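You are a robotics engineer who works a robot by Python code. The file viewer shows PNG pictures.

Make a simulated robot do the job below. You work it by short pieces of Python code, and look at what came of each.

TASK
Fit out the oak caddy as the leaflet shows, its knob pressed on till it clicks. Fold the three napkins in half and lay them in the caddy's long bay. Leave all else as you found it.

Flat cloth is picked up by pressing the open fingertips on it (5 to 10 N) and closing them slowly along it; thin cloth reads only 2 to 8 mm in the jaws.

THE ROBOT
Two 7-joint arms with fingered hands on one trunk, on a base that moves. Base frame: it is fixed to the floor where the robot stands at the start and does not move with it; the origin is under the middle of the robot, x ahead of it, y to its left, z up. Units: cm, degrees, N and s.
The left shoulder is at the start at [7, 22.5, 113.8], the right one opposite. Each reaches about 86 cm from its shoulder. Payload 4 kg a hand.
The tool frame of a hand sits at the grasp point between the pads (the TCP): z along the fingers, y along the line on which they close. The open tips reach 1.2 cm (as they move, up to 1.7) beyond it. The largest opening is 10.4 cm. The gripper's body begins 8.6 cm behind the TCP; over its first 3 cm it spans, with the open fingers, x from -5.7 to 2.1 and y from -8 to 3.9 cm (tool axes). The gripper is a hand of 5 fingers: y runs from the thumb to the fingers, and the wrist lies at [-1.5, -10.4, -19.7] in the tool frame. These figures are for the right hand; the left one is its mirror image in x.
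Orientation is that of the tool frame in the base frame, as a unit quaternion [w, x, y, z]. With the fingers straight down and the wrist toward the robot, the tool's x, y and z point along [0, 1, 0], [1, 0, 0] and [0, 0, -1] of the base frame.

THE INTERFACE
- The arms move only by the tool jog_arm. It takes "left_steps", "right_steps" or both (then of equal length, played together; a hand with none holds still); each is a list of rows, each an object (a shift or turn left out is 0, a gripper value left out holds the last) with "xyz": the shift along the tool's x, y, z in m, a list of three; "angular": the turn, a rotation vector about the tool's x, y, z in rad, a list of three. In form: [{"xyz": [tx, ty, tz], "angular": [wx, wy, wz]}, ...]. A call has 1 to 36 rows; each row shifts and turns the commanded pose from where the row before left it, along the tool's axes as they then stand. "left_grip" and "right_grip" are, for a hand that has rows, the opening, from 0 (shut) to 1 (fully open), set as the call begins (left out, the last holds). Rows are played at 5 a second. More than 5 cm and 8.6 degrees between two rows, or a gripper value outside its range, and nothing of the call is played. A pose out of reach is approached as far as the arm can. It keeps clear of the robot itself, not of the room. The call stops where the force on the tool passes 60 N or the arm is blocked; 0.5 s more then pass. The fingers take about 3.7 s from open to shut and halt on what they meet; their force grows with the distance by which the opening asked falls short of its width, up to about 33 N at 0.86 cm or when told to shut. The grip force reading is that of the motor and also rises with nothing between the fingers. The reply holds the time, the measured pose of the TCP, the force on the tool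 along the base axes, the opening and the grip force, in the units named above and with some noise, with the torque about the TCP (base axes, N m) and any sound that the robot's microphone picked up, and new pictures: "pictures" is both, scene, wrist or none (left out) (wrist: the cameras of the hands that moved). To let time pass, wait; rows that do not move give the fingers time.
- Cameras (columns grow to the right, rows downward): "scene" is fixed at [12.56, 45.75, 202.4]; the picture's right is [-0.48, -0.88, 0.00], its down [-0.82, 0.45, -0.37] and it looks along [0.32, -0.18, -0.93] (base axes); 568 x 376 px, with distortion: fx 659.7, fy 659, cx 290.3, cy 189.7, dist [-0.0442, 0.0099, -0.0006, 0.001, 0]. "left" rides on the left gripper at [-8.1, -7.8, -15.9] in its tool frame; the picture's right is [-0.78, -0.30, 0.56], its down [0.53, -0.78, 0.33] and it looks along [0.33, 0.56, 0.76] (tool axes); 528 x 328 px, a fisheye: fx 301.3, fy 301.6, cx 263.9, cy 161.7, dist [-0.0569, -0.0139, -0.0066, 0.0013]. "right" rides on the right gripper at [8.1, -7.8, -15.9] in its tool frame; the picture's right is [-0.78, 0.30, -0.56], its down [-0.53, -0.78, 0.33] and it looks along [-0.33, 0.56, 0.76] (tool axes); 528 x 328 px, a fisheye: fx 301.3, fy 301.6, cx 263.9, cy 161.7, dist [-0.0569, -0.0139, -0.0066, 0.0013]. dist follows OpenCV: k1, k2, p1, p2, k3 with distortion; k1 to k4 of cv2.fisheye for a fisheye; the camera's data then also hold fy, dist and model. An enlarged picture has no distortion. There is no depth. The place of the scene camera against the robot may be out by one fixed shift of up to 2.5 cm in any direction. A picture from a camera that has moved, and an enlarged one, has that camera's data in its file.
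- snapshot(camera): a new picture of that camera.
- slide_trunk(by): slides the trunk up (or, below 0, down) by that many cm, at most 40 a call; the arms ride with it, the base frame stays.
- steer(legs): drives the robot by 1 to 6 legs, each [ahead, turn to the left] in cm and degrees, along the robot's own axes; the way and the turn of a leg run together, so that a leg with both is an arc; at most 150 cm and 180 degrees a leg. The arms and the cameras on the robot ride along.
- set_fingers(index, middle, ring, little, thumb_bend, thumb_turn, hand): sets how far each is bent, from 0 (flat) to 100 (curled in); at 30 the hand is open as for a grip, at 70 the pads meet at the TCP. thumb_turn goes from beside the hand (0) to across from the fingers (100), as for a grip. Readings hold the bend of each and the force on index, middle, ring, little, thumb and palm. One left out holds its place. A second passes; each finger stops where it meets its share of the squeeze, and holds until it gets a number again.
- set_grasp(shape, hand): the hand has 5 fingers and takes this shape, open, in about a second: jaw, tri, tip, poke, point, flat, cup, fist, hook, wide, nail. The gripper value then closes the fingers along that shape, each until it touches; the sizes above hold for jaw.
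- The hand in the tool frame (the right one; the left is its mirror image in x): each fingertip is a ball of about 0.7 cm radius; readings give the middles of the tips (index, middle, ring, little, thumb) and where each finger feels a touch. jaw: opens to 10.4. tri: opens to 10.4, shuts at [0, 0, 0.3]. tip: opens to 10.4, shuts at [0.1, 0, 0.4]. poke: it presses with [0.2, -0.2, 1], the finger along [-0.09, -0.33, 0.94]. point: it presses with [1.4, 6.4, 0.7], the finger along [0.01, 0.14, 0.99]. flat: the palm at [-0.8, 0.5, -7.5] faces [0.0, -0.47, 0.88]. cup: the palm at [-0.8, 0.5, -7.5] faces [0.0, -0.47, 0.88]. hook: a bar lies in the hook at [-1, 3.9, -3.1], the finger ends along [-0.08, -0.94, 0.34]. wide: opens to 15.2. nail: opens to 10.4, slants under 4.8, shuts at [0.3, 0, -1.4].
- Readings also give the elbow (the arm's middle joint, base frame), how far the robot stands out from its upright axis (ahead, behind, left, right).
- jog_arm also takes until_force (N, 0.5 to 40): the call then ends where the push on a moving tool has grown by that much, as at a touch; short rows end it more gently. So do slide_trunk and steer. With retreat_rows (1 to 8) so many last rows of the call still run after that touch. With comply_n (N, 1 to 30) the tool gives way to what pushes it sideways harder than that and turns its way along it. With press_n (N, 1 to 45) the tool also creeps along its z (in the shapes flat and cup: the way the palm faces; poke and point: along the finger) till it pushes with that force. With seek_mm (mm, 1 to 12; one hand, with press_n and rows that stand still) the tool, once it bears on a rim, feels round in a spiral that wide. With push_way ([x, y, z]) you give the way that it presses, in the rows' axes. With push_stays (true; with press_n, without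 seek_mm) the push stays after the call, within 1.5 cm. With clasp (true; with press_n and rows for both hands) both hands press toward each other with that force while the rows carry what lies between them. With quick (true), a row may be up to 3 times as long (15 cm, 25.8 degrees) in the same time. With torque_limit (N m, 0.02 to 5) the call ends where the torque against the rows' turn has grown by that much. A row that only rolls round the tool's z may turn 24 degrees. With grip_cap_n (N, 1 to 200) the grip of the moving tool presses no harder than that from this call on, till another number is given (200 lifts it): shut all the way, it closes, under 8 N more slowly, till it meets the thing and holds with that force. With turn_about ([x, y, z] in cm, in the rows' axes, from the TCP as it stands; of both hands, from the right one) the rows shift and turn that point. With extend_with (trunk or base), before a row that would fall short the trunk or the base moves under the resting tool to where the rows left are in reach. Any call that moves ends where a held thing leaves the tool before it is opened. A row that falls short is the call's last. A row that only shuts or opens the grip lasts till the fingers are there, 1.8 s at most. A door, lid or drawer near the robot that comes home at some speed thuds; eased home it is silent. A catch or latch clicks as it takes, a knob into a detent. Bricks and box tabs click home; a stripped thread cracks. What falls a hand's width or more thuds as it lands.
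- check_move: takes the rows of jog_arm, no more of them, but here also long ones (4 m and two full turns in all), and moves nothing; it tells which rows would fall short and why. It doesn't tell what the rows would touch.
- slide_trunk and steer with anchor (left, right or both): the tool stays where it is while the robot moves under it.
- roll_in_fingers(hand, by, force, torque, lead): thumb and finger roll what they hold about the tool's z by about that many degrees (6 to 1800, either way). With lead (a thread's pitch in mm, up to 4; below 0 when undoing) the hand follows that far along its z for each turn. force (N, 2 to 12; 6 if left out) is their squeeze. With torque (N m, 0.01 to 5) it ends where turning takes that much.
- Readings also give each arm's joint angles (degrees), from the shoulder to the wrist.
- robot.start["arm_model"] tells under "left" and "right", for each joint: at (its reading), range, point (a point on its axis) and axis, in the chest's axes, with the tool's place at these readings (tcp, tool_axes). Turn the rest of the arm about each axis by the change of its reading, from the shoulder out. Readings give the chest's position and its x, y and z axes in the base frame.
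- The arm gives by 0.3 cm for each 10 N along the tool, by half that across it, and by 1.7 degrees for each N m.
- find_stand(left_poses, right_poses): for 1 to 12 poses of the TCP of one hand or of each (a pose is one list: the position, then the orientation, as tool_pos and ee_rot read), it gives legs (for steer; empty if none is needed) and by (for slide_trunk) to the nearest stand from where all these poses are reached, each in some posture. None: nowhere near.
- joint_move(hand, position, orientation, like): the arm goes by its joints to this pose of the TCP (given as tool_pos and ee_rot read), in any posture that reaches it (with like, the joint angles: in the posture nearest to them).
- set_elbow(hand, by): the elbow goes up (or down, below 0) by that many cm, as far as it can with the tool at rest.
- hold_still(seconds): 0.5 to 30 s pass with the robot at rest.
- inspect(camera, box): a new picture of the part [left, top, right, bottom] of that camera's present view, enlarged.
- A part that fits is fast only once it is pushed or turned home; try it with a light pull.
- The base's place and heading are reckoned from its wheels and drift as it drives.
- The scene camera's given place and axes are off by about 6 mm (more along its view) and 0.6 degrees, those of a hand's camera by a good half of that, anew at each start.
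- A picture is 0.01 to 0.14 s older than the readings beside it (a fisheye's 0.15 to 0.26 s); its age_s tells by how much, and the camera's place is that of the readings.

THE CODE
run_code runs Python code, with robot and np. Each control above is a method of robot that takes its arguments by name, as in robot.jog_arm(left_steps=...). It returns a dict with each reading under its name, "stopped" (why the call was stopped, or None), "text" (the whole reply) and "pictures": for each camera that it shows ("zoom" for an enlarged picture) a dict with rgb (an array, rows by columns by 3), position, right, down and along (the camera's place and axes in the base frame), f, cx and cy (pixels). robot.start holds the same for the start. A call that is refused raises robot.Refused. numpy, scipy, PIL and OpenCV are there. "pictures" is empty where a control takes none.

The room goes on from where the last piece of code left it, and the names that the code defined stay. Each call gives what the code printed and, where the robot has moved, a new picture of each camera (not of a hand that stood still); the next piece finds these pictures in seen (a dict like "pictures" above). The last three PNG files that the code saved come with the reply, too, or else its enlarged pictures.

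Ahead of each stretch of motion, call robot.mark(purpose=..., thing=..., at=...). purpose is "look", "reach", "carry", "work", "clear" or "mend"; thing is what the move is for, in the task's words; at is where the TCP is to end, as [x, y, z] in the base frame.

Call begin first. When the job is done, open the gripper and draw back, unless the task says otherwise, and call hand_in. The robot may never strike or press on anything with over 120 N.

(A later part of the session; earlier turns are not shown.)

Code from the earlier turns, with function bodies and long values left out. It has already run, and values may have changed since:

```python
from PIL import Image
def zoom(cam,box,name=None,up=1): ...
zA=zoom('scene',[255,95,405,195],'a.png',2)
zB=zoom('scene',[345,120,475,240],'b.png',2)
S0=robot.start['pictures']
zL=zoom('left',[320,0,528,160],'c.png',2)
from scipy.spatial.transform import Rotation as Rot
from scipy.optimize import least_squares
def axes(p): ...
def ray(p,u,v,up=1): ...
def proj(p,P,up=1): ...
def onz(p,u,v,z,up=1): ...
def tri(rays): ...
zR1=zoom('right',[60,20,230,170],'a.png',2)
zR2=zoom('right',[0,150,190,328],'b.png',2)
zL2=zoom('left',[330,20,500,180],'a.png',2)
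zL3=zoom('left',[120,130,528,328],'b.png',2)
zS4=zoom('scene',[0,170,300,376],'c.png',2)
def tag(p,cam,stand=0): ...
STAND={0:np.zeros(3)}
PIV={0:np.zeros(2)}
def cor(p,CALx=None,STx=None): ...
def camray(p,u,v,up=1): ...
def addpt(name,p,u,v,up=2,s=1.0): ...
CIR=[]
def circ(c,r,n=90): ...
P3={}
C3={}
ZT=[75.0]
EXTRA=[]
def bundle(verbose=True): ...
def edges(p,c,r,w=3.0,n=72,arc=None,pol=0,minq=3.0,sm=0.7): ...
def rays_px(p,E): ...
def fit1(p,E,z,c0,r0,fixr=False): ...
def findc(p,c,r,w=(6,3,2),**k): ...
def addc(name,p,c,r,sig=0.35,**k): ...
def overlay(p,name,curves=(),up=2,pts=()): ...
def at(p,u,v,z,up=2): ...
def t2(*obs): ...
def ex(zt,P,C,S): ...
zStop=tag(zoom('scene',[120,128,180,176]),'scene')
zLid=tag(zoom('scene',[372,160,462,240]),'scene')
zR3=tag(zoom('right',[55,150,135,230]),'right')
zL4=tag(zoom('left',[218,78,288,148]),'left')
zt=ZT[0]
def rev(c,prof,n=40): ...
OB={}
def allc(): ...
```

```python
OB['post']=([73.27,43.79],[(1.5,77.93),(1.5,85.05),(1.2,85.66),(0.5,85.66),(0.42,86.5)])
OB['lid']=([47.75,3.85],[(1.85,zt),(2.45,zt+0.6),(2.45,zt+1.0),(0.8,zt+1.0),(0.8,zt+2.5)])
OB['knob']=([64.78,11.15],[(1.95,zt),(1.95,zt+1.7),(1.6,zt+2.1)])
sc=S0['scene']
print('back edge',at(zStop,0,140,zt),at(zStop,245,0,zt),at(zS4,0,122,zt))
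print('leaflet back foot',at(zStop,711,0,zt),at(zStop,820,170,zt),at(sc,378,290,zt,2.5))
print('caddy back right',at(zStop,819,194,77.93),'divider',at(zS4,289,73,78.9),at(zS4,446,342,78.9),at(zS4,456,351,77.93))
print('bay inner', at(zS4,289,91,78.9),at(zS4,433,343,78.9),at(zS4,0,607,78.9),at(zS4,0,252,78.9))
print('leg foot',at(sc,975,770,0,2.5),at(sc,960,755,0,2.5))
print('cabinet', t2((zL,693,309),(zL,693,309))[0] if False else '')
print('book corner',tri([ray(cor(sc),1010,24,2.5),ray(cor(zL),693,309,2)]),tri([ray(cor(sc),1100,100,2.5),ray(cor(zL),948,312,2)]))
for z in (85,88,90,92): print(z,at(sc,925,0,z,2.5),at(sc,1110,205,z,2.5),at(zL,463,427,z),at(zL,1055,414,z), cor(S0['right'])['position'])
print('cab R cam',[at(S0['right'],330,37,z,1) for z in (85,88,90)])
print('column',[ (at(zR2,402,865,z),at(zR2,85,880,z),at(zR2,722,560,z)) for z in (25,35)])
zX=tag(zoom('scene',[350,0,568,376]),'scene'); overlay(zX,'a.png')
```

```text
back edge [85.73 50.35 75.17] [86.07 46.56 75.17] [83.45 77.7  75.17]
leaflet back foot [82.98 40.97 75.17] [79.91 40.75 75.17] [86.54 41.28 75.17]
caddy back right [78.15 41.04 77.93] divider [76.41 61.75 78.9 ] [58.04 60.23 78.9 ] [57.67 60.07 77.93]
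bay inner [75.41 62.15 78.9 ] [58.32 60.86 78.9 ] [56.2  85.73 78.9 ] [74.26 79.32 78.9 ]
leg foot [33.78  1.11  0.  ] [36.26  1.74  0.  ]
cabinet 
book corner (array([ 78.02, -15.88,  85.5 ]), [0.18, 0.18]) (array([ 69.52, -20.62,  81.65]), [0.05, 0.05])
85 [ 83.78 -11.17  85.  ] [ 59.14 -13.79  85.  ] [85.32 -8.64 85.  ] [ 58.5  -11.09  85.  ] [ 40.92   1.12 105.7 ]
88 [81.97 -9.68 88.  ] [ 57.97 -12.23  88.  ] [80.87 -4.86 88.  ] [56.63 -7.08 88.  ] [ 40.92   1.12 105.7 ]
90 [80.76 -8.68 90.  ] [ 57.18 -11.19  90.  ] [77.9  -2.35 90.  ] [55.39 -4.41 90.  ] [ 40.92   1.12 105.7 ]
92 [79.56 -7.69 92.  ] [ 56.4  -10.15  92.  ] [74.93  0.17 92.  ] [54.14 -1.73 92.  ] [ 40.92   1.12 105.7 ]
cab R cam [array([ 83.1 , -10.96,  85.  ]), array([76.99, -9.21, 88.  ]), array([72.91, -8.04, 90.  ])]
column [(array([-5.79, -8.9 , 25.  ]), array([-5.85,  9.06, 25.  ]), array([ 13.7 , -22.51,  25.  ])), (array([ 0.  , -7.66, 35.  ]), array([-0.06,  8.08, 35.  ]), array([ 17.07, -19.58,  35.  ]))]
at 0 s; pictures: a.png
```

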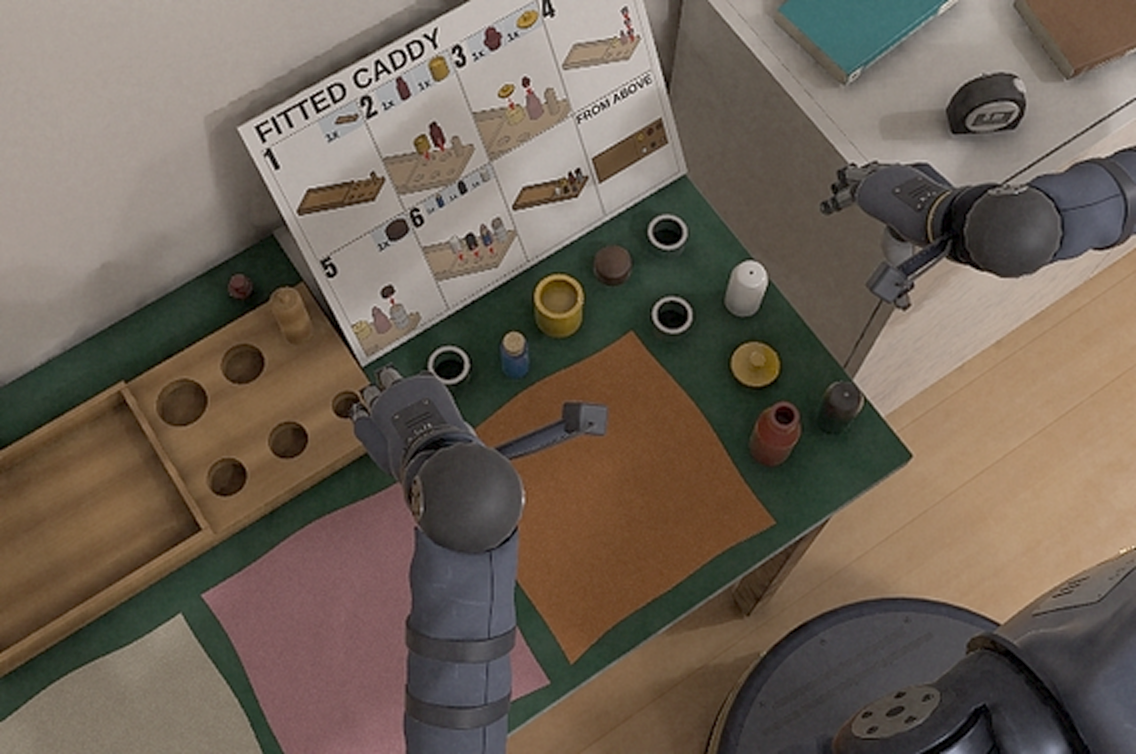

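```python
AM=robot.start['arm_model']
def fk(h,q,links=False):
    m=AM[h]; R=np.eye(3); t=np.zeros(3); pts=[]
    for i in range(7):
        a=np.array(m['axis'][i]); a=a/np.linalg.norm(a); p=np.array(m['point'][i])
        pts.append(R@p+t)
        Ri=Rot.from_rotvec(a*np.radians(q[i]-m['at'][i])).as_matrix()
        t=R@(p-Ri@p)+t; R=R@Ri
    P=R@np.array(m['tcp'])+t; A=R@np.array(m['tool_axes']).T
    return (P,A,pts) if links else (P,A)
def Rz(d): return Rot.from_euler('z',d,degrees=True).as_matrix()
RD=np.array([[0,1,0],[1,0,0],[0,0,-1.]]).T
def ori(yaw=0,pitch=0,roll=0):
    # pitch>0: fingers point forward (hand leans back toward the wrist side); roll about tool y
    return Rz(yaw)@RD@Rot.from_euler('x',-pitch,degrees=True).as_matrix()@Rot.from_euler('y',roll,degrees=True).as_matrix()
print(ori(0,20))
def ik(h,P,A,stand,q0=None,zc=113.8):
    Rc=Rz(stand[2]); Pc=Rc.T@(np.array(P)-np.array([stand[0],stand[1],zc])); Ac=Rc.T@A
    rg=np.array(AM[h]['range']); q0=np.array(AM[h]['at'] if q0 is None else q0,float)
    mid=rg.mean(1); hw=(rg[:,1]-rg[:,0])/2
    def f(q):
        p,a=fk(h,q); return np.r_[p-Pc,20*Rot.from_matrix(a@Ac.T).as_rotvec(),0.15*((q-mid)/hw)**3,0.0005*(q-q0)]
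    s=least_squares(f,np.clip(q0,rg[:,0]+.1,rg[:,1]-.1),bounds=(rg[:,0],rg[:,1]),max_nfev=60)
    e=f(s.x); p,a,L=fk(h,s.x,True)
    return s.x,np.linalg.norm(e[:6]),L
T={'bot':([39.7,7,81],-35),'wBot':([72.7,50.4,82],5),'pot':([62.8,18.8,79],-5),'wPot':([71.8,57.5,80],5),'stop':([81.5,47,77.5],15),'lid':([47.8,3.9,77],-30),
'ringA':([64.9,4.4,77],-15),'post':([73.3,43.8,92],5),'black':([39.2,-.3,80],-40),'white':([55,.8,80],-30),'wWhite':([62.4,56.7,82],5)}
for st in [(10,20,-15),(8,16,-15),(6,12,-20),(10,22,0),(4,8,-25)]:
    print(st)
    for k,(P,y) in T.items():
        q,e,L=ik('left',P,ori(y),st); print('  ',k,round(e,2),q.round(0),'wrist',L[5].round(0),'elb',L[3].round(0))
```

```text
[[ 0.    0.94  0.34]
 [ 1.    0.    0.  ]
 [ 0.    0.34 -0.94]]
(10, 20, -15)
   bot 0.0 [  59.   14.  -97.  131.   20. -101.   89.] wrist [ 23.   0. -13.] elb [ 35.  29. -17.]
   wBot 0.0 [ 16.  67. -21. 103.  42. -65.  46.] wrist [ 42.  43. -12.] elb [ 13.  52. -13.]
   pot 0.0 [ 51.  37. -72. 114.  23. -88.  79.] wrist [ 41.  12. -15.] elb [ 29.  41. -17.]
   wPot 0.0 [  1.  72. -10.  98.  49. -53.  39.] wrist [ 40.  50. -14.] elb [  9.  54. -10.]
   stop 0.0 [ 34.  46. -29.  80.  27. -69.  46.] wrist [ 52.  41. -17.] elb [ 22.  46. -19.]
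   lid 0.0 [ 44.  14. -80. 114.  11. -92.  70.] wrist [ 31.  -2. -17.] elb [ 30.  29. -23.]
   ringA 0.0 [ 53.  14. -73.  89.  20. -81.  69.] wrist [ 47.   1. -17.] elb [ 33.  29. -19.]
   post 0.0 [ 45.  66. -38. 109.  48. -81.  52.] wrist [45. 37. -2.] elb [18. 52. -9.]
   black 0.0 [ 57.   4. -94. 118.  20. -96.  82.] wrist [ 25.  -6. -14.] elb [ 35.  23. -18.]
   white 0.0 [ 58.  13. -81. 103.  25. -85.  70.] wrist [ 39.  -3. -14.] elb [ 35.  28. -17.]
   wWhite 0.0 [-22.  49.  28. 119.  40. -73.  25.] wrist [ 31.  47. -12.] elb [  1.  48. -20.]
(8, 16, -15)
   bot 0.0 [ 53.  24. -91. 136.  17. -99.  81.] wrist [ 24.   5. -13.] elb [ 32.  34. -19.]
   wBot 0.0 [ 15.  66. -16.  96.  46. -62.  36.] wrist [ 43.  48. -12.] elb [ 13.  52. -13.]
   pot 0.0 [ 46.  42. -65. 114.  23. -85.  73.] wrist [ 42.  17. -15.] elb [ 26.  43. -17.]
   wPot 0.0 [  3.  69.  -6.  89.  54. -53.  27.] wrist [ 41.  54. -14.] elb [ 10.  53. -12.]
   stop 0.0 [ 37.  48. -31.  72.  32. -63.  41.] wrist [ 53.  45. -17.] elb [ 22.  46. -17.]
   lid 0.0 [ 40.  22. -74. 119.  12. -90.  65.] wrist [ 32.   3. -17.] elb [ 28.  33. -24.]
   ringA 0.0 [ 51.  20. -68.  92.  20. -80.  64.] wrist [ 48.   5. -17.] elb [ 32.  32. -19.]
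   post 0.0 [ 43.  68. -35. 103.  51. -76.  45.] wrist [46. 42. -2.] elb [17. 53. -9.]
   black 0.0 [ 54.  13. -91. 124.  19. -95.  78.] wrist [ 26.  -2. -14.] elb [ 33.  28. -19.]
   white 0.0 [ 55.  20. -77. 107.  25. -83.  66.] wrist [ 40.   2. -14.] elb [ 33.  32. -18.]
   wWhite 0.0 [-20.  50.  31. 111.  44. -71.  18.] wrist [ 32.  51. -12.] elb [  2.  48. -20.]
(6, 12, -20)
   bot 0.0 [ 29.  35. -68. 143.   8. -99.  62.] wrist [ 24.  11. -13.] elb [ 21.  40. -24.]
   wBot 0.0 [ -3.  74.  -2.  90.  55. -53.  32.] wrist [ 39.  56. -12.] elb [ 9. 54. -9.]
   pot 0.0 [ 36.  53. -53. 117.  25. -80.  69.] wrist [ 41.  25. -15.] elb [ 20.  48. -16.]
   wPot 0.0 [ -7.  62.  18.  81.  55. -57.  10.] wrist [ 36.  62. -14.] elb [  7.  52. -15.]
   stop 0.0 [ 32.  55. -24.  67.  38. -58.  35.] wrist [ 50.  54. -17.] elb [ 19.  49. -16.]
   lid 0.0 [ 33.  33. -66. 126.  12. -88.  62.] wrist [ 32.  10. -17.] elb [ 23.  39. -23.]
   ringA 0.0 [ 45.  31. -60.  99.  21. -79.  61.] wrist [ 47.  14. -17.] elb [ 28.  38. -20.]
   post 0.0 [ 27.  79. -22.  99.  58. -68.  41.] wrist [42. 50. -2.] elb [12. 55. -5.]
   black 0.0 [ 47.  26. -84. 132.  15. -95.  73.] wrist [ 26.   5. -14.] elb [ 29.  35. -21.]
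   white 0.0 [ 43.  30. -62. 114.  22. -85.  57.] wrist [ 40.  10. -14.] elb [ 28.  37. -21.]
   wWhite 0.0 [-20.  44.  44. 103.  47. -74.   5.] wrist [ 28.  58. -12.] elb [  0.  47. -22.]
(10, 22, 0)
   bot 0.0 [ 56.  -0. -95. 118.  21. -95.  77.] wrist [ 22.  -8. -13.] elb [ 34.  20. -18.]
   wBot 0.0 [ 45.  44. -44.  92.  36. -71.  40.] wrist [ 52.  29. -12.] elb [ 25.  44. -17.]
   pot 0.0 [ 57.  15. -78.  98.  23. -85.  73.] wrist [ 43.  -1. -15.] elb [ 34.  29. -17.]
   wPot 0.0 [ 37.  48. -35.  89.  39. -65.  30.] wrist [ 51.  36. -14.] elb [ 22.  46. -17.]
   stop 0.0 [ 53.  25. -48.  63.  25. -66.  44.] wrist [ 61.  24. -17.] elb [ 32.  35. -17.]
   lid 0.0 [ 48.  -3. -85. 100.  15. -86.  64.] wrist [ 30. -12. -17.] elb [ 31.  19. -22.]
   ringA 0.0 [ 60.  -8. -81.  68.  25. -72.  64.] wrist [ 45. -13. -17.] elb [ 35.  16. -16.]
   post 0.0 [ 71.  44. -67.  96.  48. -78.  54.] wrist [53. 22. -2.] elb [31. 44. -7.]
   black 0.0 [ 48. -11. -91. 105.  17. -91.  64.] wrist [ 22. -14. -14.] elb [ 31.  14. -21.]
   white 0.0 [ 60.  -7. -85.  86.  27. -77.  62.] wrist [ 37. -15. -14.] elb [ 35.  16. -16.]
   wWhite 0.0 [ 26.  63. -34. 112.  41. -66.  44.] wrist [ 42.  35. -12.] elb [ 15.  51. -14.]
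(4, 8, -25)
   bot 2.29 [ -8.  15. -23. 144.   0. -98.  18.] wrist [ 25.  17. -14.] elb [  4.  30. -32.]
   wBot 0.0 [-10.  60.  26.  82.  51. -62.  11.] wrist [ 35.  64. -12.] elb [  6.  52. -16.]
   pot 0.0 [ 20.  63. -36. 118.  28. -73.  66.] wrist [ 38.  32. -15.] elb [ 14.  51. -14.]
   wPot 0.0 [ -9.  57.  33.  70.  55. -61.  -5.] wrist [ 31.  70. -14.] elb [  6.  51. -17.]
   stop 0.0 [ 26.  60. -16.  60.  45. -54.  27.] wrist [ 45.  63. -17.] elb [ 16.  51. -14.]
   lid 0.0 [ 24.  46. -55. 131.  14. -83.  61.] wrist [ 31.  17. -17.] elb [ 18.  45. -22.]
   ringA 0.0 [ 39.  42. -52. 104.  24. -76.  59.] wrist [ 46.  22. -17.] elb [ 24.  44. -19.]
   post 0.0 [ -8.  74.  21.  93.  58. -70.  28.] wrist [38. 58. -2.] elb [ 8. 54. -8.]
   black 0.0 [ 34.  38. -71. 140.  12. -94.  66.] wrist [ 26.  12. -14.] elb [ 23.  41. -22.]
   white 0.0 [ 42.  45. -61. 120.  26. -79.  60.] wrist [ 39.  17. -14.] elb [ 24.  45. -18.]
   wWhite 0.0 [-20.  43.  55.  94.  49. -75.  -7.] wrist [ 23.  65. -12.] elb [ -0.  46. -22.]
at 0 s; pictures: none, as the robot has not moved
```

```python
print('left wall',at(zL3,97,760,0),at(zL3,120,1050,0),'furn',at(zL3,48,765,75),at(zL3,48,765,45))
LAST={'r':robot.start}
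def q2R(q): return Rot.from_quat([q[1],q[2],q[3],q[0]]).as_matrix()
def R2q(R): x,y,z,w=Rot.from_matrix(R).as_quat(); return [w,x,y,z]
CUR=[0]
def w2o(P,A=None):
    # world (calibrated) -> odometry frame of the present stand
    s=STAND[CUR[0]]; R=Rz(np.degrees(s[2])); pv=np.r_[PIV[CUR[0]],0]
    Q=R.T@(np.array(P,float)-pv-np.r_[s[:2],0])+pv
    return Q if A is None else (Q,R.T@A)
def o2w(P,A=None):
    s=STAND[CUR[0]]; R=Rz(np.degrees(s[2])); pv=np.r_[PIV[CUR[0]],0]
    Q=R@(np.array(P,float)-pv)+pv+np.r_[s[:2],0]
    return Q if A is None else (Q,R@A)
def pose(h):
    r=LAST['r']; return o2w(np.array(r[h+'_tool_pos'],float),q2R(r[h+'_ee_rot']))
from scipy.spatial.transform import Slerp
def dense(P0,A0,wps,blend=4.0):
    Ps=[np.array(P0,float)]+[np.array(w[0],float) for w in wps]; As=[A0]
    for w in wps: As.append(As[-1] if w[1] is None else w[1])
    n=len(Ps); L=[max(np.linalg.norm(Ps[i+1]-Ps[i]),1e-3) for i in range(n-1)]
    S=np.r_[0,np.cumsum(L)]; ss=np.linspace(0,S[-1],600)
    X=np.stack([np.interp(ss,S,[p[k] for p in Ps]) for k in range(3)],1)
    for i in range(1,n-1):
        b=wps[i-1][2] if len(wps[i-1])>2 else blend
        b=min(b,L[i-1]*0.5,L[i]*0.5)
        if b<1e-2: continue
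        a=Ps[i]+(Ps[i-1]-Ps[i])*b/L[i-1]; c=Ps[i]+(Ps[i+1]-Ps[i])*b/L[i]
        m=(ss>S[i]-b)&(ss<S[i]+b); t=((ss[m]-S[i]+b)/(2*b))[:,None]
        X[m]=(1-t)**2*a+2*t*(1-t)*Ps[i]+t*t*c
    RR=Slerp(S,Rot.from_matrix(np.array(As)))(np.clip(ss,0,S[-1]))
    return X,RR
def timing(paths,v=3.6,w=6.5,acc=1.1,nmin=1):
    c=0
    for X,RR in paths:
        dl=np.linalg.norm(np.diff(X,axis=0),axis=1); da=np.degrees((RR[:-1].inv()*RR[1:]).magnitude())
        c=np.maximum(c,np.maximum(dl/v,da/w))
    c=np.r_[0,np.cumsum(c+1e-9)]; Tt=c[-1]; na=v/acc
    if Tt<na: na=np.sqrt(Tt*na); N=2*na
    else: N=Tt+na
    n=max(nmin,int(np.ceil(N))); t=np.linspace(0,N,400); vel=np.minimum(1,np.minimum(t,N-t)/na); s=np.r_[0,np.cumsum((vel[1:]+vel[:-1]))]; s*=Tt/s[-1]
    return np.interp(np.interp(np.linspace(0,N,n+1),t,s),c,np.arange(len(c)))
def torows(X,RR,idx):
    P=np.stack([np.interp(idx,np.arange(len(X)),X[:,k]) for k in range(3)],1); R=Slerp(np.arange(len(X)),RR)(np.clip(idx,0,len(X)-1))
    return [{'xyz':(R[i].inv().apply(P[i+1]-P[i])/100).tolist(),'angular':(R[i].inv()*R[i+1]).as_rotvec().tolist()} for i in range(len(P)-1)]
def plan(v=3.6,w=6.5,acc=1.1,nmin=1,blend=4.0,**hw):
    paths={h:dense(*pose(h),wps,blend) for h,wps in hw.items()}
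    idx=timing(list(paths.values()),v,w,acc,nmin)
    return {h+'_steps':torows(*paths[h],idx) for h in paths}
def ypr(A):
    y=A[:,1]; z=A[:,2]; yaw=np.degrees(np.arctan2(-A[0,0],A[1,0])); B=(Rz(yaw)@RD).T@A
    return np.round([yaw,np.degrees(np.arctan2(B[1,2],B[2,2])),np.degrees(np.arcsin(np.clip(B[0,2],-1,1)))],1)
def rep(r,hands=('left',),more=False):
    LAST['r']=r
    for h in hands:
        P,A=pose(h)
        print(f"t={r['time']}",h,P,ypr(A),'F',r[h+'_wrist_force'],'open',r[h+'_opening'],'ff',r[h+'_finger forces'],'| stop:',r['stopped'])
        if more: print('   tips',r[h+'_fingertips'],'bend',r[h+'_bend'],'q',r[h+'_joint angles'],'elb',r[h+'_elbow'],'chest',r['chest position'])
    known=set(robot.start.keys())
    ex={k:v for k,v in r.items() if k not in known}
    if ex: print('   extra',ex)
    for l in r['text'].split('\n'):
        if ':' not in l or l.split(':')[0] not in r: 
            if not l.startswith('at '): print('   >',l)
    return r
def go(left=None,right=None,v=3.6,w=6.5,acc=1.1,nmin=1,blend=4.0,hold=0,more=False,**k):
    hw={h:x for h,x in(('left',left),('right',right)) if x is not None}
    st=plan(v,w,acc,nmin,blend,**hw)
    for s in st.values(): s+=[{'xyz':[0,0,0]}]*hold
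    return rep(robot.jog_arm(**st,**k),tuple(hw),more)
def chk(left=None,right=None,v=3.6,w=6.5,blend=4.0):
    hw={h:x for h,x in(('left',left),('right',right)) if x is not None}
    st=plan(v,w,1.1,1,blend,**hw); print(len(list(st.values())[0]),'rows:',robot.check_move(**st)['text'])
def mark(p,t,P): robot.mark(purpose=p,thing=t,at=[float(x) for x in w2o(P)])
def camof(h,P,A):
    sx=1 if h=='right' else -1
    c=dict(S0[h]); T0P,T0A=np.array(robot.start[h+'_tool_pos']),q2R(robot.start[h+'_ee_rot'])
    c['position']=np.array(P)+A@(T0A.T@(S0[h]['position']-T0P)); c['right'],c['down'],c['along']=(A@T0A.T@axes(S0[h])).T
    return c
st=(8,17,-12)
for yaw,pitch in((45,25),(55,30),(65,30)):
    Pr=np.array([36,-36,103.]); Pw=Rz(st[2])@Pr+np.r_[st[:2],0]; c=camof('right',Pw,ori(yaw+st[2],pitch))
    print(yaw,pitch,Pw,c['position'],proj(c,[[73,44,85],[72,57,80],[55,1,78],[39,0,78],[81,47,77]]).round(0).tolist())
    q,e,L=ik('right',Pr,ori(yaw,pitch),(0,0,0)); print(q.round(0),e,L[3],L[5])
chk(right=[([36,-36,103.],ori(45,25))])
```

```text
left wall [ -6.92 184.83  -0.  ] [-51.05 182.66   0.  ] furn [22.88 93.63 75.  ] [ 11.01 139.7   45.  ]
45 25 [ 35.73 -25.7  103.  ] [ 19.72 -26.45 114.15] [[132.0, 10.0], [108.0, 5.0], [134.0, 138.0], [64.0, 156.0], [135.0, 29.0]]
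[-15.  50.  55. 127. 107. -85. -27.] 0.0007011820398617723 [  2.94 -48.74 -19.71] [ 24.47 -49.65   2.66]
55 30 [ 35.73 -25.7  103.  ] [ 19.42 -29.85 112.9 ] [[156.0, 44.0], [134.0, 38.0], [151.0, 165.0], [79.0, 171.0], [159.0, 65.0]]
[-12.  50.  51. 120. 115. -87. -38.] 0.0004940836756295775 [  3.84 -48.65 -19.99] [ 26.38 -52.35   1.06]
65 30 [ 35.73 -25.7  103.  ] [ 20.39 -32.61 112.9 ] [[192.0, 65.0], [171.0, 57.0], [176.0, 179.0], [103.0, 174.0], [194.0, 86.0]]
[-10.  54.  46. 114. 122. -90. -46.] 0.0005526688294026683 [  5.23 -50.09 -18.15] [ 29.37 -53.77   1.06]
13 rows: every row is in reach
right fingertips at the last pose, as now bent (base frame): [[39.3, -31.8, 105.2], [40.6, -32.9, 105.1], [41.7, -34.2, 105.5], [42.1, -36.0, 107.1], [32.2, -39.7, 100.3]]
at 0 s; pictures: scene
```

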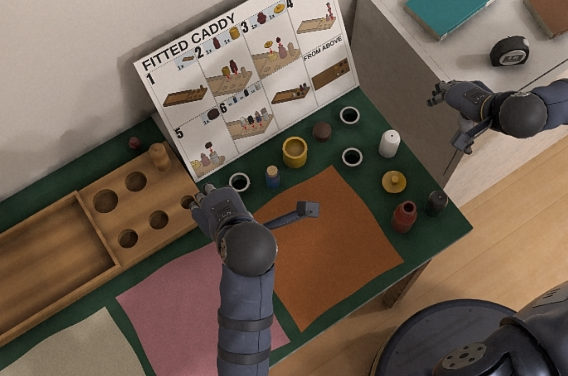

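```python
mark('clear','right hand out of the way of the caddy parts',[36,-34,103])
go(right=[([45,-14,99],ori(15,8)),([36,-34,103.],ori(55,30))],more=True,blend=8)
robot.mark(purpose='reach',thing='stand at the caddy and its parts',at=[62,45,99.6])
r=robot.steer(legs=[[0,64],[19,0],[0,-76]])
rep(r,('left','right')); print(r['robot x, y, heading'],r['stands out'])
```

```text
t=3.2 right [ 35.96 -34.05 103.01] [55.1 29.9 -0.2] F [0.7, 1.3, -0.7] open 10.37 ff [0.0, 0.1, 0.0, 0.0, 0.0, 0.1] | stop: None
   tips [[0.56, 5.77, 0.31], [-1.12, 5.93, 0.36], [-2.86, 5.87, -0.03], [-4.34, 5.75, -1.89], [-0.02, -5.93, 0.2]] bend [30.0, 30.0, 30.0, 30.0, 30.0, 97.0] q [86.8, 114.0, -85.7, 123.3, 150.8, -50.2, -68.8] elb [-4.6, -53.5, 114.6] chest [0.01, -0.0, 113.79]
   extra {"right joints allow a turn about the tool's z of": [60.0, -160.0]}
t=11.3 left [-10.29  68.85  99.6 ] [64.7 -0.1 -0. ] F [1.5, -2.1, 1.0] open 10.37 ff [0.0, 0.1, 0.0, 0.0, 0.0, 0.0] | stop: stopped in leg 2: the robot was blocked (the scanner: something stands in the base's way); the commanded pose is now the measured one
t=11.3 right [ 50.74  27.43 102.96] [119.7  29.8  -0.1] F [0.0, 0.3, 0.1] open 10.37 ff [0.0, 0.0, 0.0, 0.0, 0.0, 0.0] | stop: stopped in leg 2: the robot was blocked (the scanner: something stands in the base's way); the commanded pose is now the measured one
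   extra {'stops so far': 1, 'stopped in leg 2': "the robot was blocked (the scanner: something stands in the base's way); the commanded pose is now the measured one"}
[4.85, 9.52, 64.5] [55.0, 27.0, 61.0, 59.0]
at 11 s; pictures: scene, right, left
```

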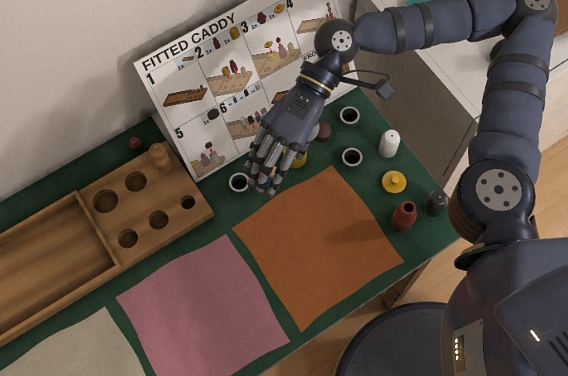

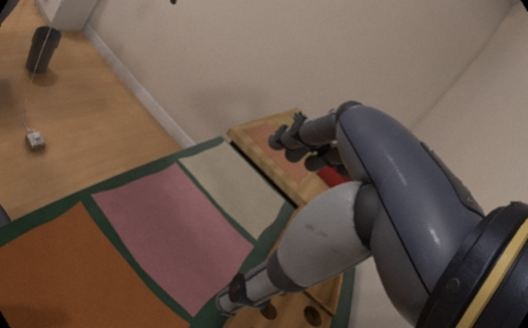

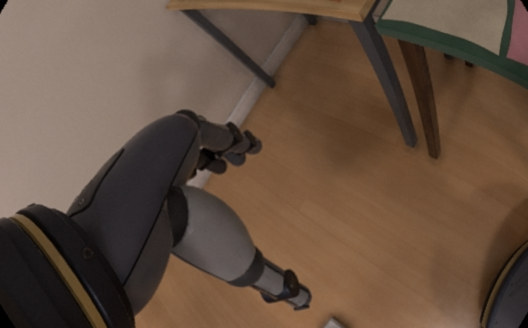

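```python
print(r['text'])
STAND[1]=np.zeros(3); PIV[1]=np.array([4.85,9.52]); CUR[0]=1
S1={k:tag(v,k,1) for k,v in seen.items()}
print('box R',at(S1['right'],35,140,1,1),'box L',at(S1['left'],335,322,1,1),'bin',at(S1['right'],38,70,0,1))
print('legs',at(S1['left'],434,158,0,1),at(S1['left'],412,146,0,1))
a=tag(zoom('right',[0,20,200,260]),'right',1); overlay(a,'a.png')
b=tag(zoom('left',[280,100,528,328]),'left',1); overlay(b,'b.png')
c=tag(zoom('scene',[300,220,568,376]),'scene'); overlay(c,'c.png')
```

```text
time: 11.3
left_tool_pos: [-10.29, 68.85, 99.6]
left_ee_rot: [0.0, 0.219, 0.976, -0.001]
left_wrist_force: [1.5, -2.1, 1.0]
left_torque: [0.13, 0.38, 0.26]
left_opening: 10.37
left_grip_force: 0.1
left_shape: jaw
left_bend: [30.0, 30.0, 30.0, 30.0, 30.0, 97.0]
left_finger forces: [0.0, 0.1, 0.0, 0.0, 0.0, 0.0]
left_fingertips: [[-0.62, 5.79, 0.3], [1.17, 6.01, 0.43], [2.78, 6.02, -0.06], [4.29, 5.64, -1.81], [-0.02, -5.91, 0.21]]
left_joint angles: [22.6, 67.7, 1.7, 120.6, 64.6, -89.9, 27.6]
left_elbow: [-37.5, 44.5, 103.1]
right_tool_pos: [50.74, 27.43, 102.96]
right_ee_rot: [-0.065, -0.248, 0.934, 0.249]
right_wrist_force: [0.0, 0.3, 0.1]
right_torque: [-0.1, 0.08, 0.19]
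right_opening: 10.37
right_grip_force: 0.1
right_shape: jaw
right_bend: [30.0, 30.0, 30.0, 30.0, 30.0, 97.0]
right_finger forces: [0.0, 0.0, 0.0, 0.0, 0.0, 0.0]
right_fingertips: [[0.56, 5.77, 0.31], [-1.12, 5.93, 0.36], [-2.86, 5.87, -0.03], [-4.34, 5.75, -1.89], [-0.02, -5.93, 0.2]]
right_joint angles: [86.7, 114.0, -85.6, 123.3, 150.7, -50.2, -68.7]
right_elbow: [51.0, -17.5, 114.6]
trunk travel left (down, up): [-63.3, 30.7]
robot x, y, heading: [4.85, 9.52, 64.5]
stands out: [55.0, 27.0, 61.0, 59.0]
chest position: [4.61, 9.51, 113.79]
chest axes: [[0.4277, 0.9039, -0.0001], [-0.9039, 0.4277, 0.0], [0.0, 0.0001, 1.0]]
stops so far: 1
stopped in leg 2: the robot was blocked (the scanner: something stands in the base's way); the commanded pose is now the measured one
box R [-54.02  75.01   1.  ] box L [-48.5   77.21   1.  ] bin [-121.84   99.07    0.  ]
legs [27.04 85.31  0.  ] [26.62 96.45  0.  ]
at 11 s; pictures: a.png, b.png, c.png
```

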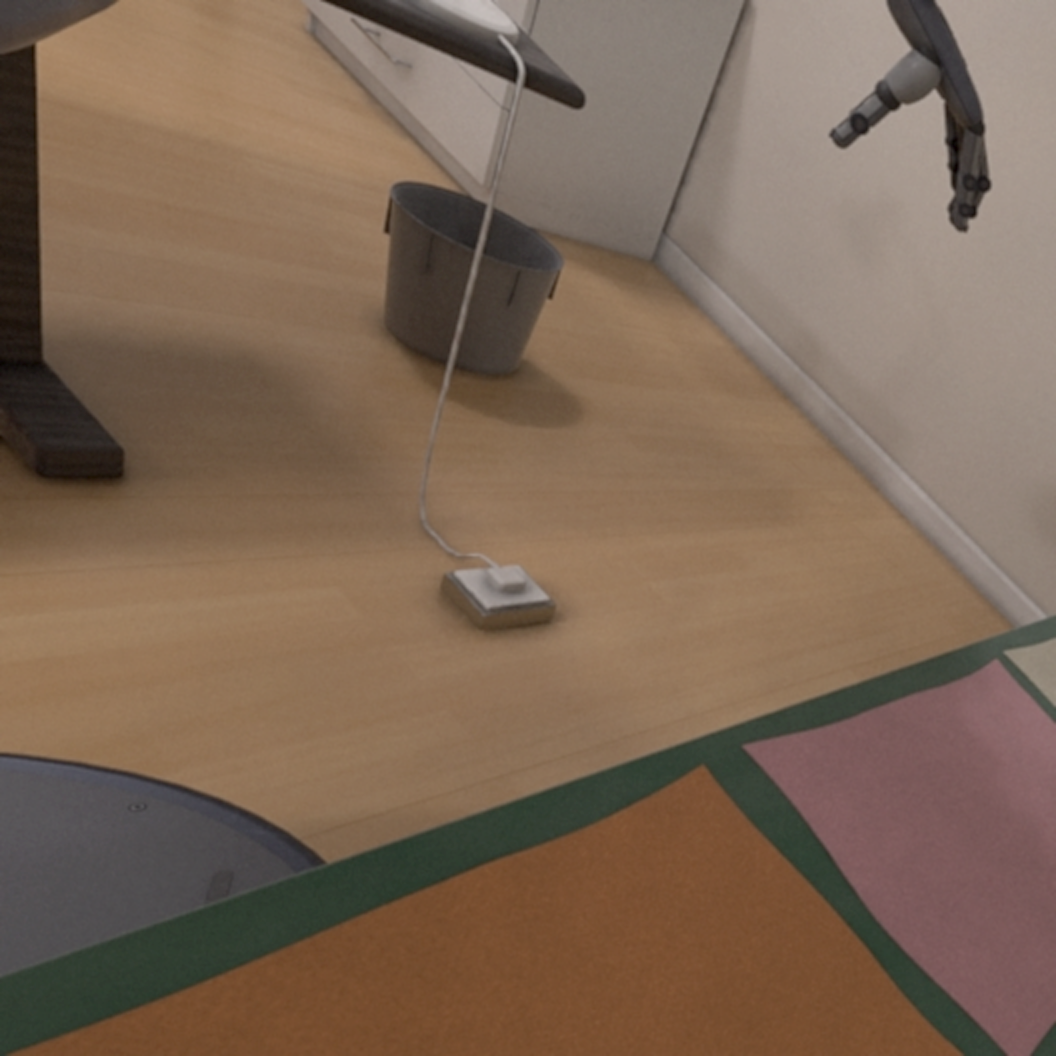

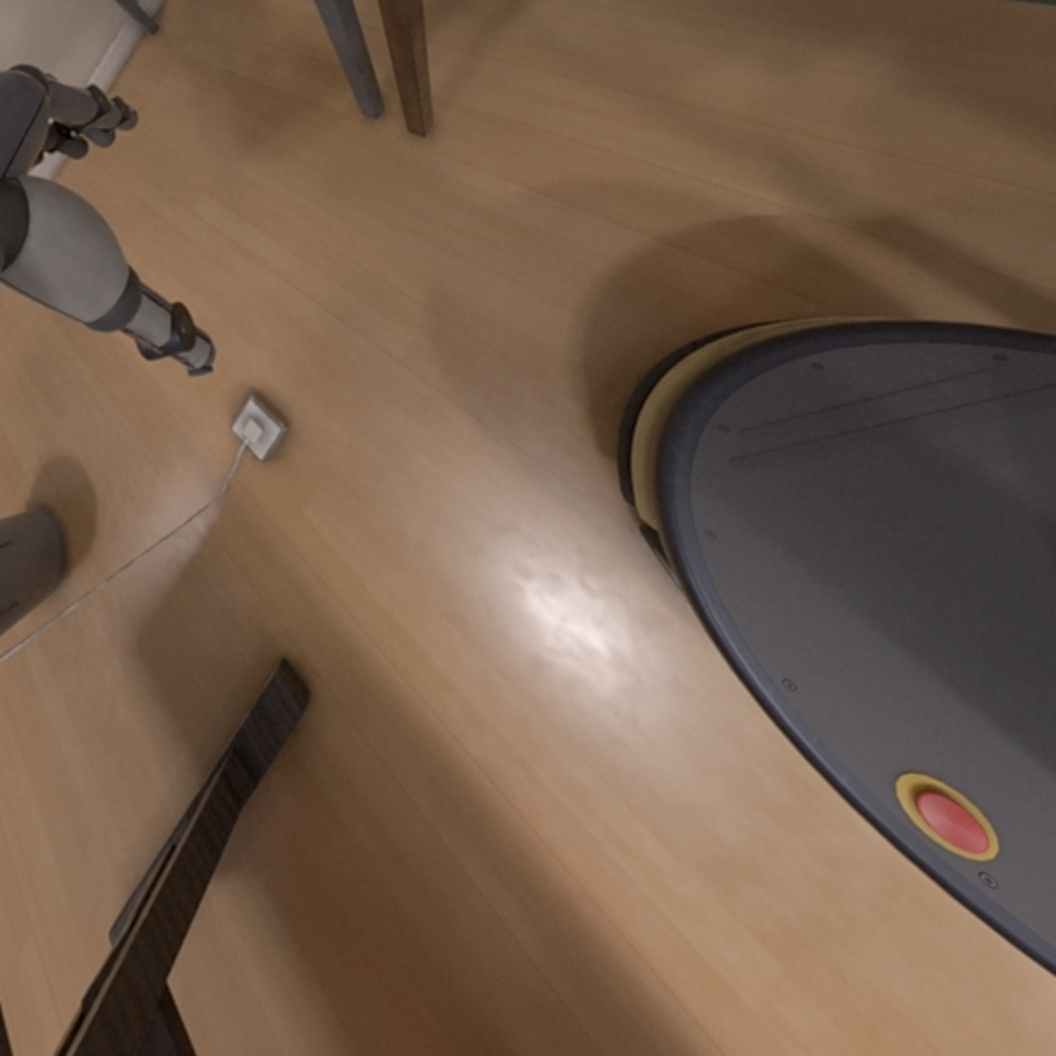

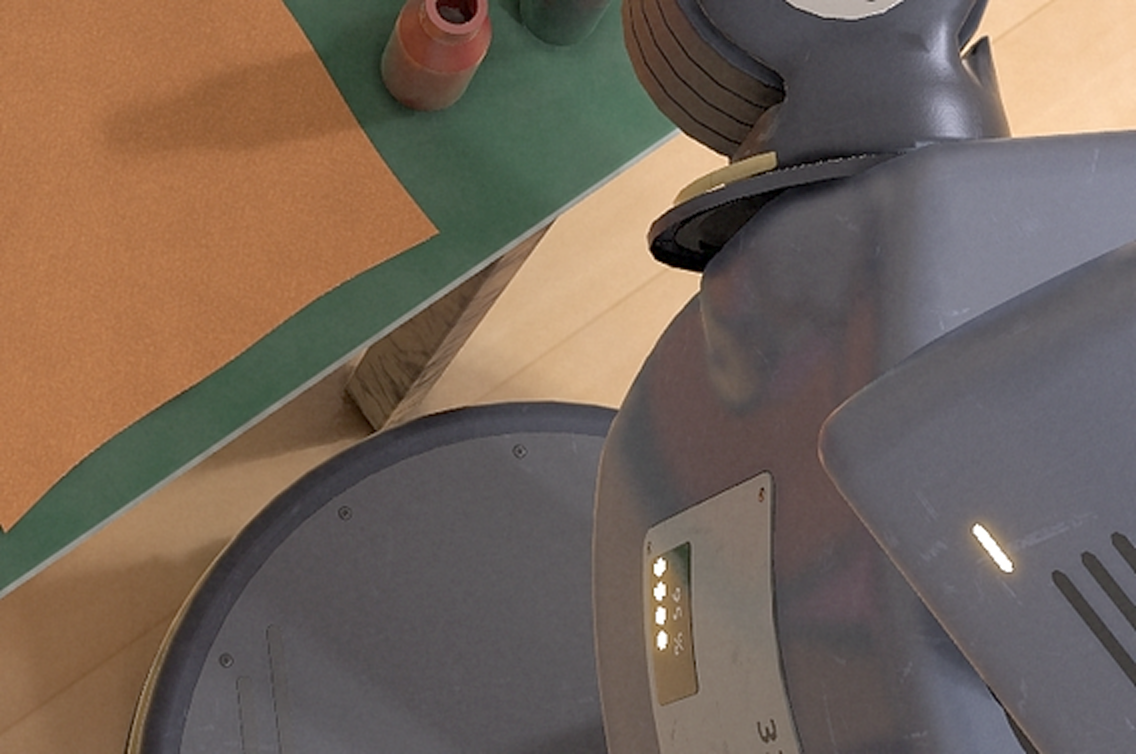

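```python
zW=tag(zoom('scene',[85,135,225,260]),'scene')
zN=tag(zoom('scene',[100,160,420,376]),'scene')
zBay=tag(zoom('right',[150,100,400,328]),'right',1)
cur=[]
for n in('wBlack','wWhite','wPot','wBot','wBlue'):
    c=C3[n]; cur+=[circ([c[0],c[1],c[2]-2.0],c[3],40)]
overlay(zW,'a.png',cur+rev(*OB['post'])); overlay(zBay,'b.png')
zH=tag(zoom('left',[0,60,330,328]),'left',1)
zH2=tag(zoom('scene',[225,20,405,205]),'scene'); overlay(zH2,'c.png')
```

```text
at 11 s; pictures: a.png, b.png, c.png
```

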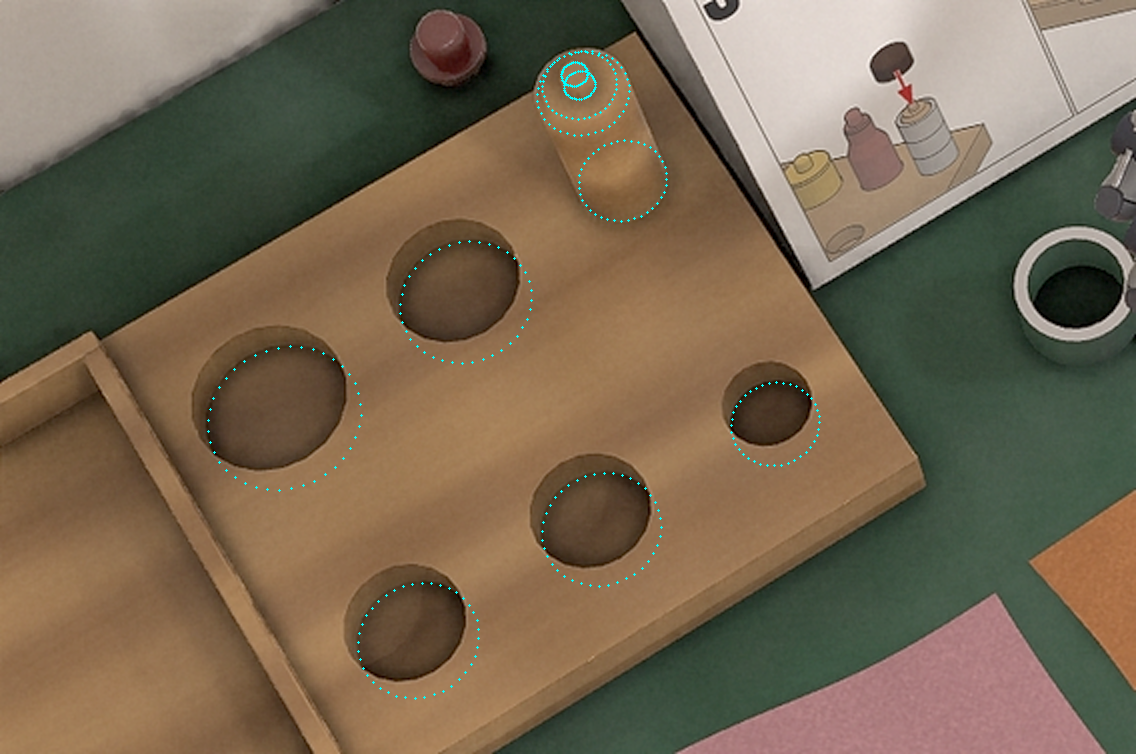

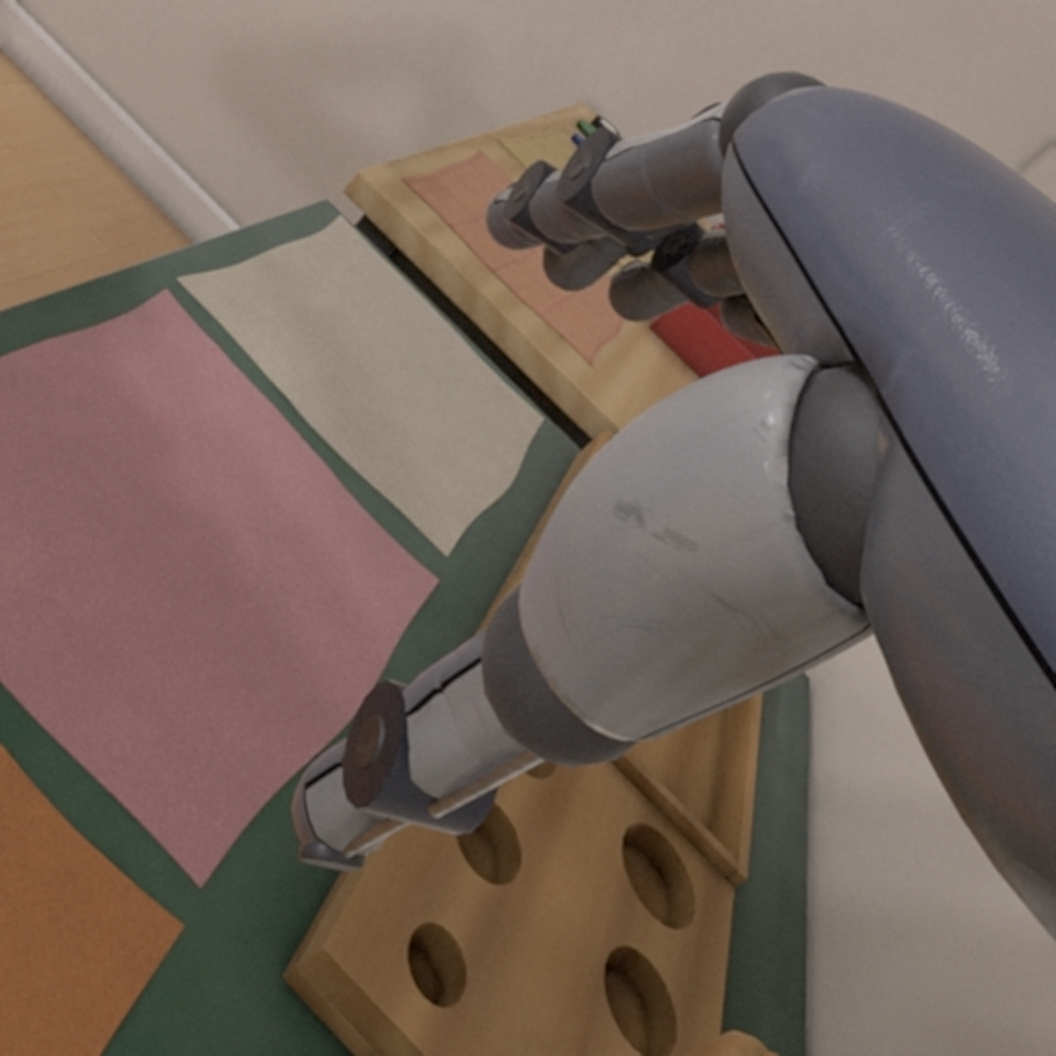

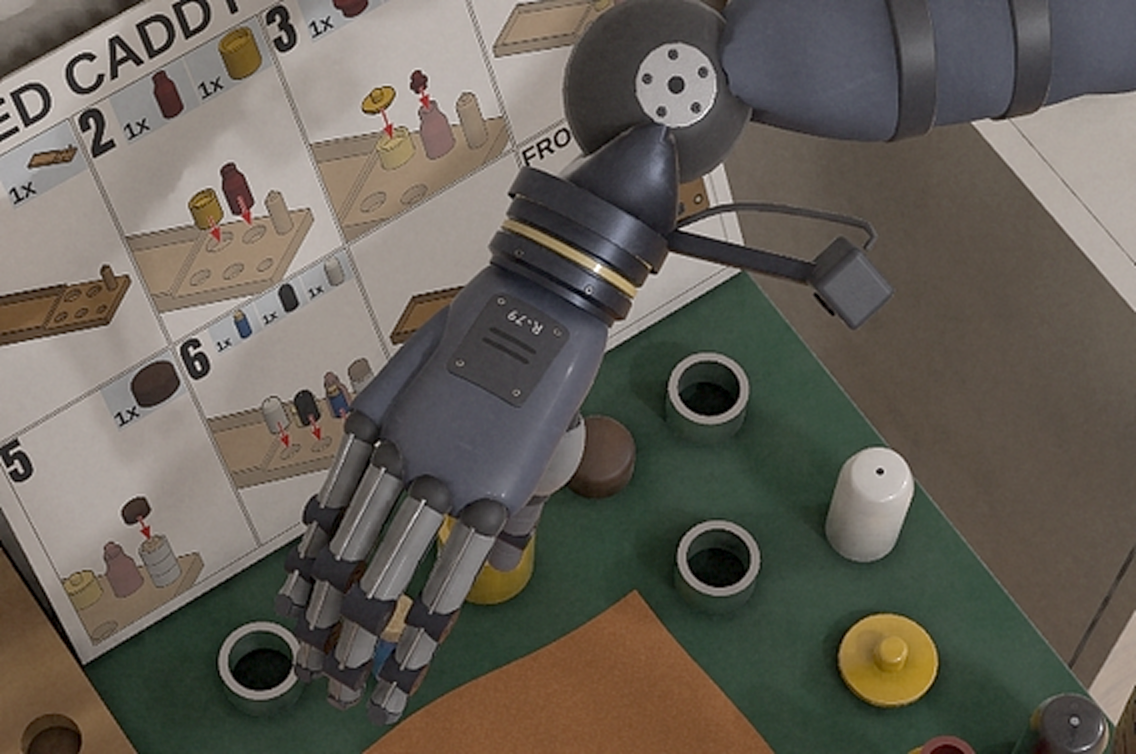

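```python
print('foot',at(a,123,475,0),at(b,310,695,0),'top corner',at(a,583,100,72),at(a,583,100,76),at(a,330,0,74),'cord',at(a,515,50,77))
for n,(u,v) in {'bgNL':(337,215),'bgFL':(545,419),'bgNR':(177,277),'pkNL':(168,288),'bgFR':(447,557),'pkFL':(439,579),'pkFR':(201,887),'orFL':(184,926),'cadNRb':(284,975)}.items(): print(n,at(zBay,u,v,zt+0.1),P3[n])
print('cad left front top',at(zBay,604,431,78.9),'desk corner',at(zBay,345,189,75),at(zBay,358,172,78),'table back left',at(zBay,808,676,zt))
```

```text
foot [-81.    46.85   0.  ] [-79.71  40.79   0.  ] top corner [-81.43  82.68  72.  ] [-68.43  75.61  76.  ] [-69.33  54.61  74.  ] cord [-71.6  69.9  77. ]
bgNL [26.04 88.43 75.27] [25.79 88.88 75.27]
bgFL [51.31 90.77 75.27] [51.23 91.12 75.27]
bgNR [27.96 64.4  75.27] [27.88 64.43 75.27]
pkNL [28.58 62.86 75.27] [28.38 62.9  75.27]
bgFR [53.18 65.87 75.27] [52.91 66.36 75.27]
pkFL [53.74 63.65 75.27] [53.53 63.9  75.27]
pkFR [54.87 38.58 75.27] [54.75 39.11 75.27]
orFL [55.32 37.06 75.27] [55.23 37.6  75.27]
cadNRb [59.44 38.96 75.27] [59.43 39.49 75.15]
cad left front top [55.38 89.84 78.9 ] desk corner [23.25 94.07 75.  ] [23.84 92.06 78.  ] table back left [82.27 93.97 75.17]
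at 11 s; pictures: none, as the robot has not moved
```

```python
robot.mark(purpose='reach',thing='stand at the caddy and its parts',at=[61,46,99.6])
r=robot.steer(legs=[[0,14],[8.5,0],[0,-91]])
rep(r,('left','right')); print(r['robot x, y, heading'],r['stands out'])
```

```text
t=13.5 left [-10.94  68.69  99.6 ] [65.3 -0.1 -0. ] F [0.5, -1.3, 0.2] open 10.37 ff [0.1, 0.0, 0.1, 0.0, 0.1, 0.0] | stop: stopped in leg 1: the robot was blocked (the scanner: something stands in the base's way); the commanded pose is now the measured one
t=13.5 right [ 50.54  27.93 102.96] [120.3  29.8  -0. ] F [-0.4, 0.1, -0.3] open 10.37 ff [0.0, 0.0, 0.0, 0.0, 0.1, 0.1] | stop: stopped in leg 1: the robot was blocked (the scanner: something stands in the base's way); the commanded pose is now the measured one
   extra {'stops so far': 2, 'stopped in leg 1': "the robot was blocked (the scanner: something stands in the base's way); the commanded pose is now the measured one"}
[4.35, 9.7, 65.0] [55.0, 27.0, 61.0, 59.0]
at 13 s; pictures: scene, right, left
```

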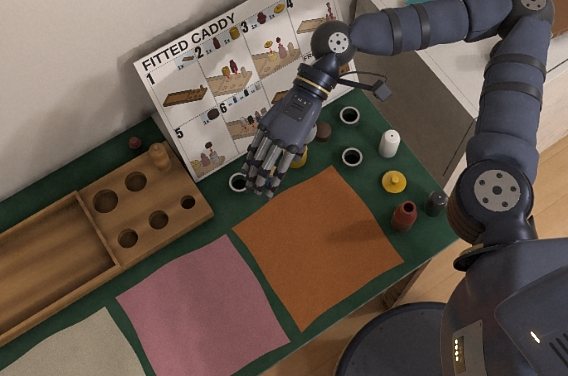

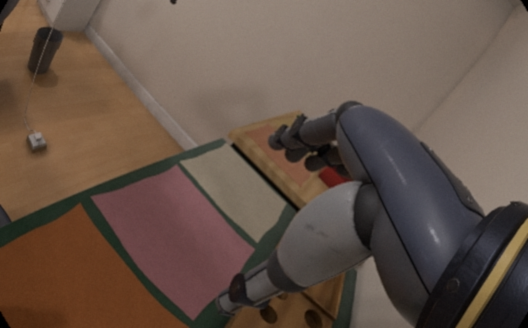

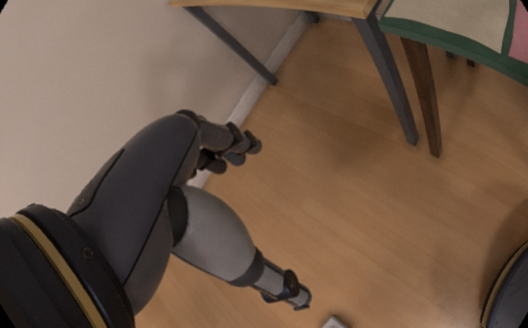

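```python
robot.mark(purpose='mend',thing='base clear of the table leg, on to the stand at the caddy',at=[60,43,99.6])
r=robot.steer(legs=[[-5,0],[-3,21],[18,0],[0,-103]])
rep(r,('left','right')); print(r['robot x, y, heading'],r['stands out'])
```

```text
t=20.9 left [59.93 43.49 99.58] [-17.2  -0.2  -0. ] F [0.3, -0.3, 0.6] open 10.37 ff [0.0, 0.2, 0.0, 0.1, 0.0, 0.1] | stop: None
t=20.9 right [ 27.46 -22.79 102.94] [37.8 29.8 -0.1] F [-0.6, 0.9, -0.3] open 10.37 ff [0.0, 0.0, 0.0, 0.0, 0.1, 0.0] | stop: None
   extra {'stops so far': 2}
[3.38, 20.42, -17.2] [55.0, 27.0, 61.0, 59.0]
at 21 s; pictures: scene, right, left
```

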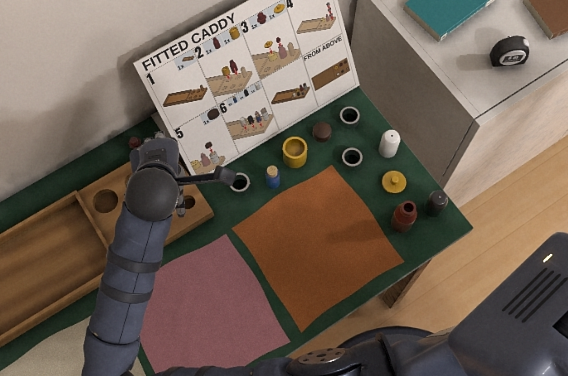

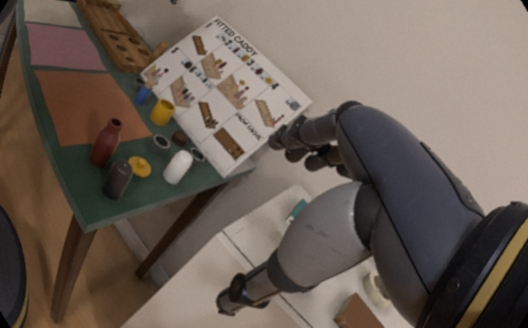

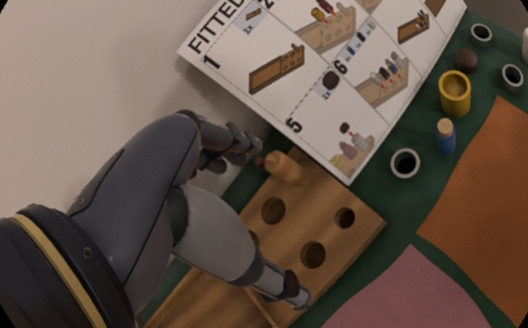

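```python
STAND[2]=np.zeros(3); PIV[2]=np.array([3.38,20.42]); CUR[0]=2
del STAND[1]
def Z(cam,box): return tag(zoom(cam,[int(x) for x in box]),cam,CUR[0])
def zat(cam,P,half):
    # enlargement centred on a world point
    if cam=='scene': full=S0['scene']; uv=proj(cor(full),P)[0]; W,H=568,376; hx,hy=half*1.5,half
    else:
        r=LAST['r']; full=tag(camof(cam,np.array(r[cam+'_tool_pos']),q2R(r[cam+'_ee_rot'])),cam,CUR[0]); uv=proj(cor(full),P)[0]; W,H=528,328; hx=hy=half
    return Z(cam,[max(0,uv[0]-hx),max(0,uv[1]-hy),min(W,uv[0]+hx),min(H,uv[1]+hy)])
l1=Z('left',[235,130,415,300]); l2=Z('left',[380,10,528,200]); r1=Z('right',[70,60,230,220])
def known(): return [circ(c[:3],c[3],40) for c in C3.values()]+[np.array(list(P3.values()))]
overlay(l1,'a.png',known()+rev(*OB['post'])+rev(*OB['stop'])); overlay(l2,'b.png',known()); overlay(r1,'c.png',known())
```

```text
at 21 s; pictures: a.png, b.png, c.png
```

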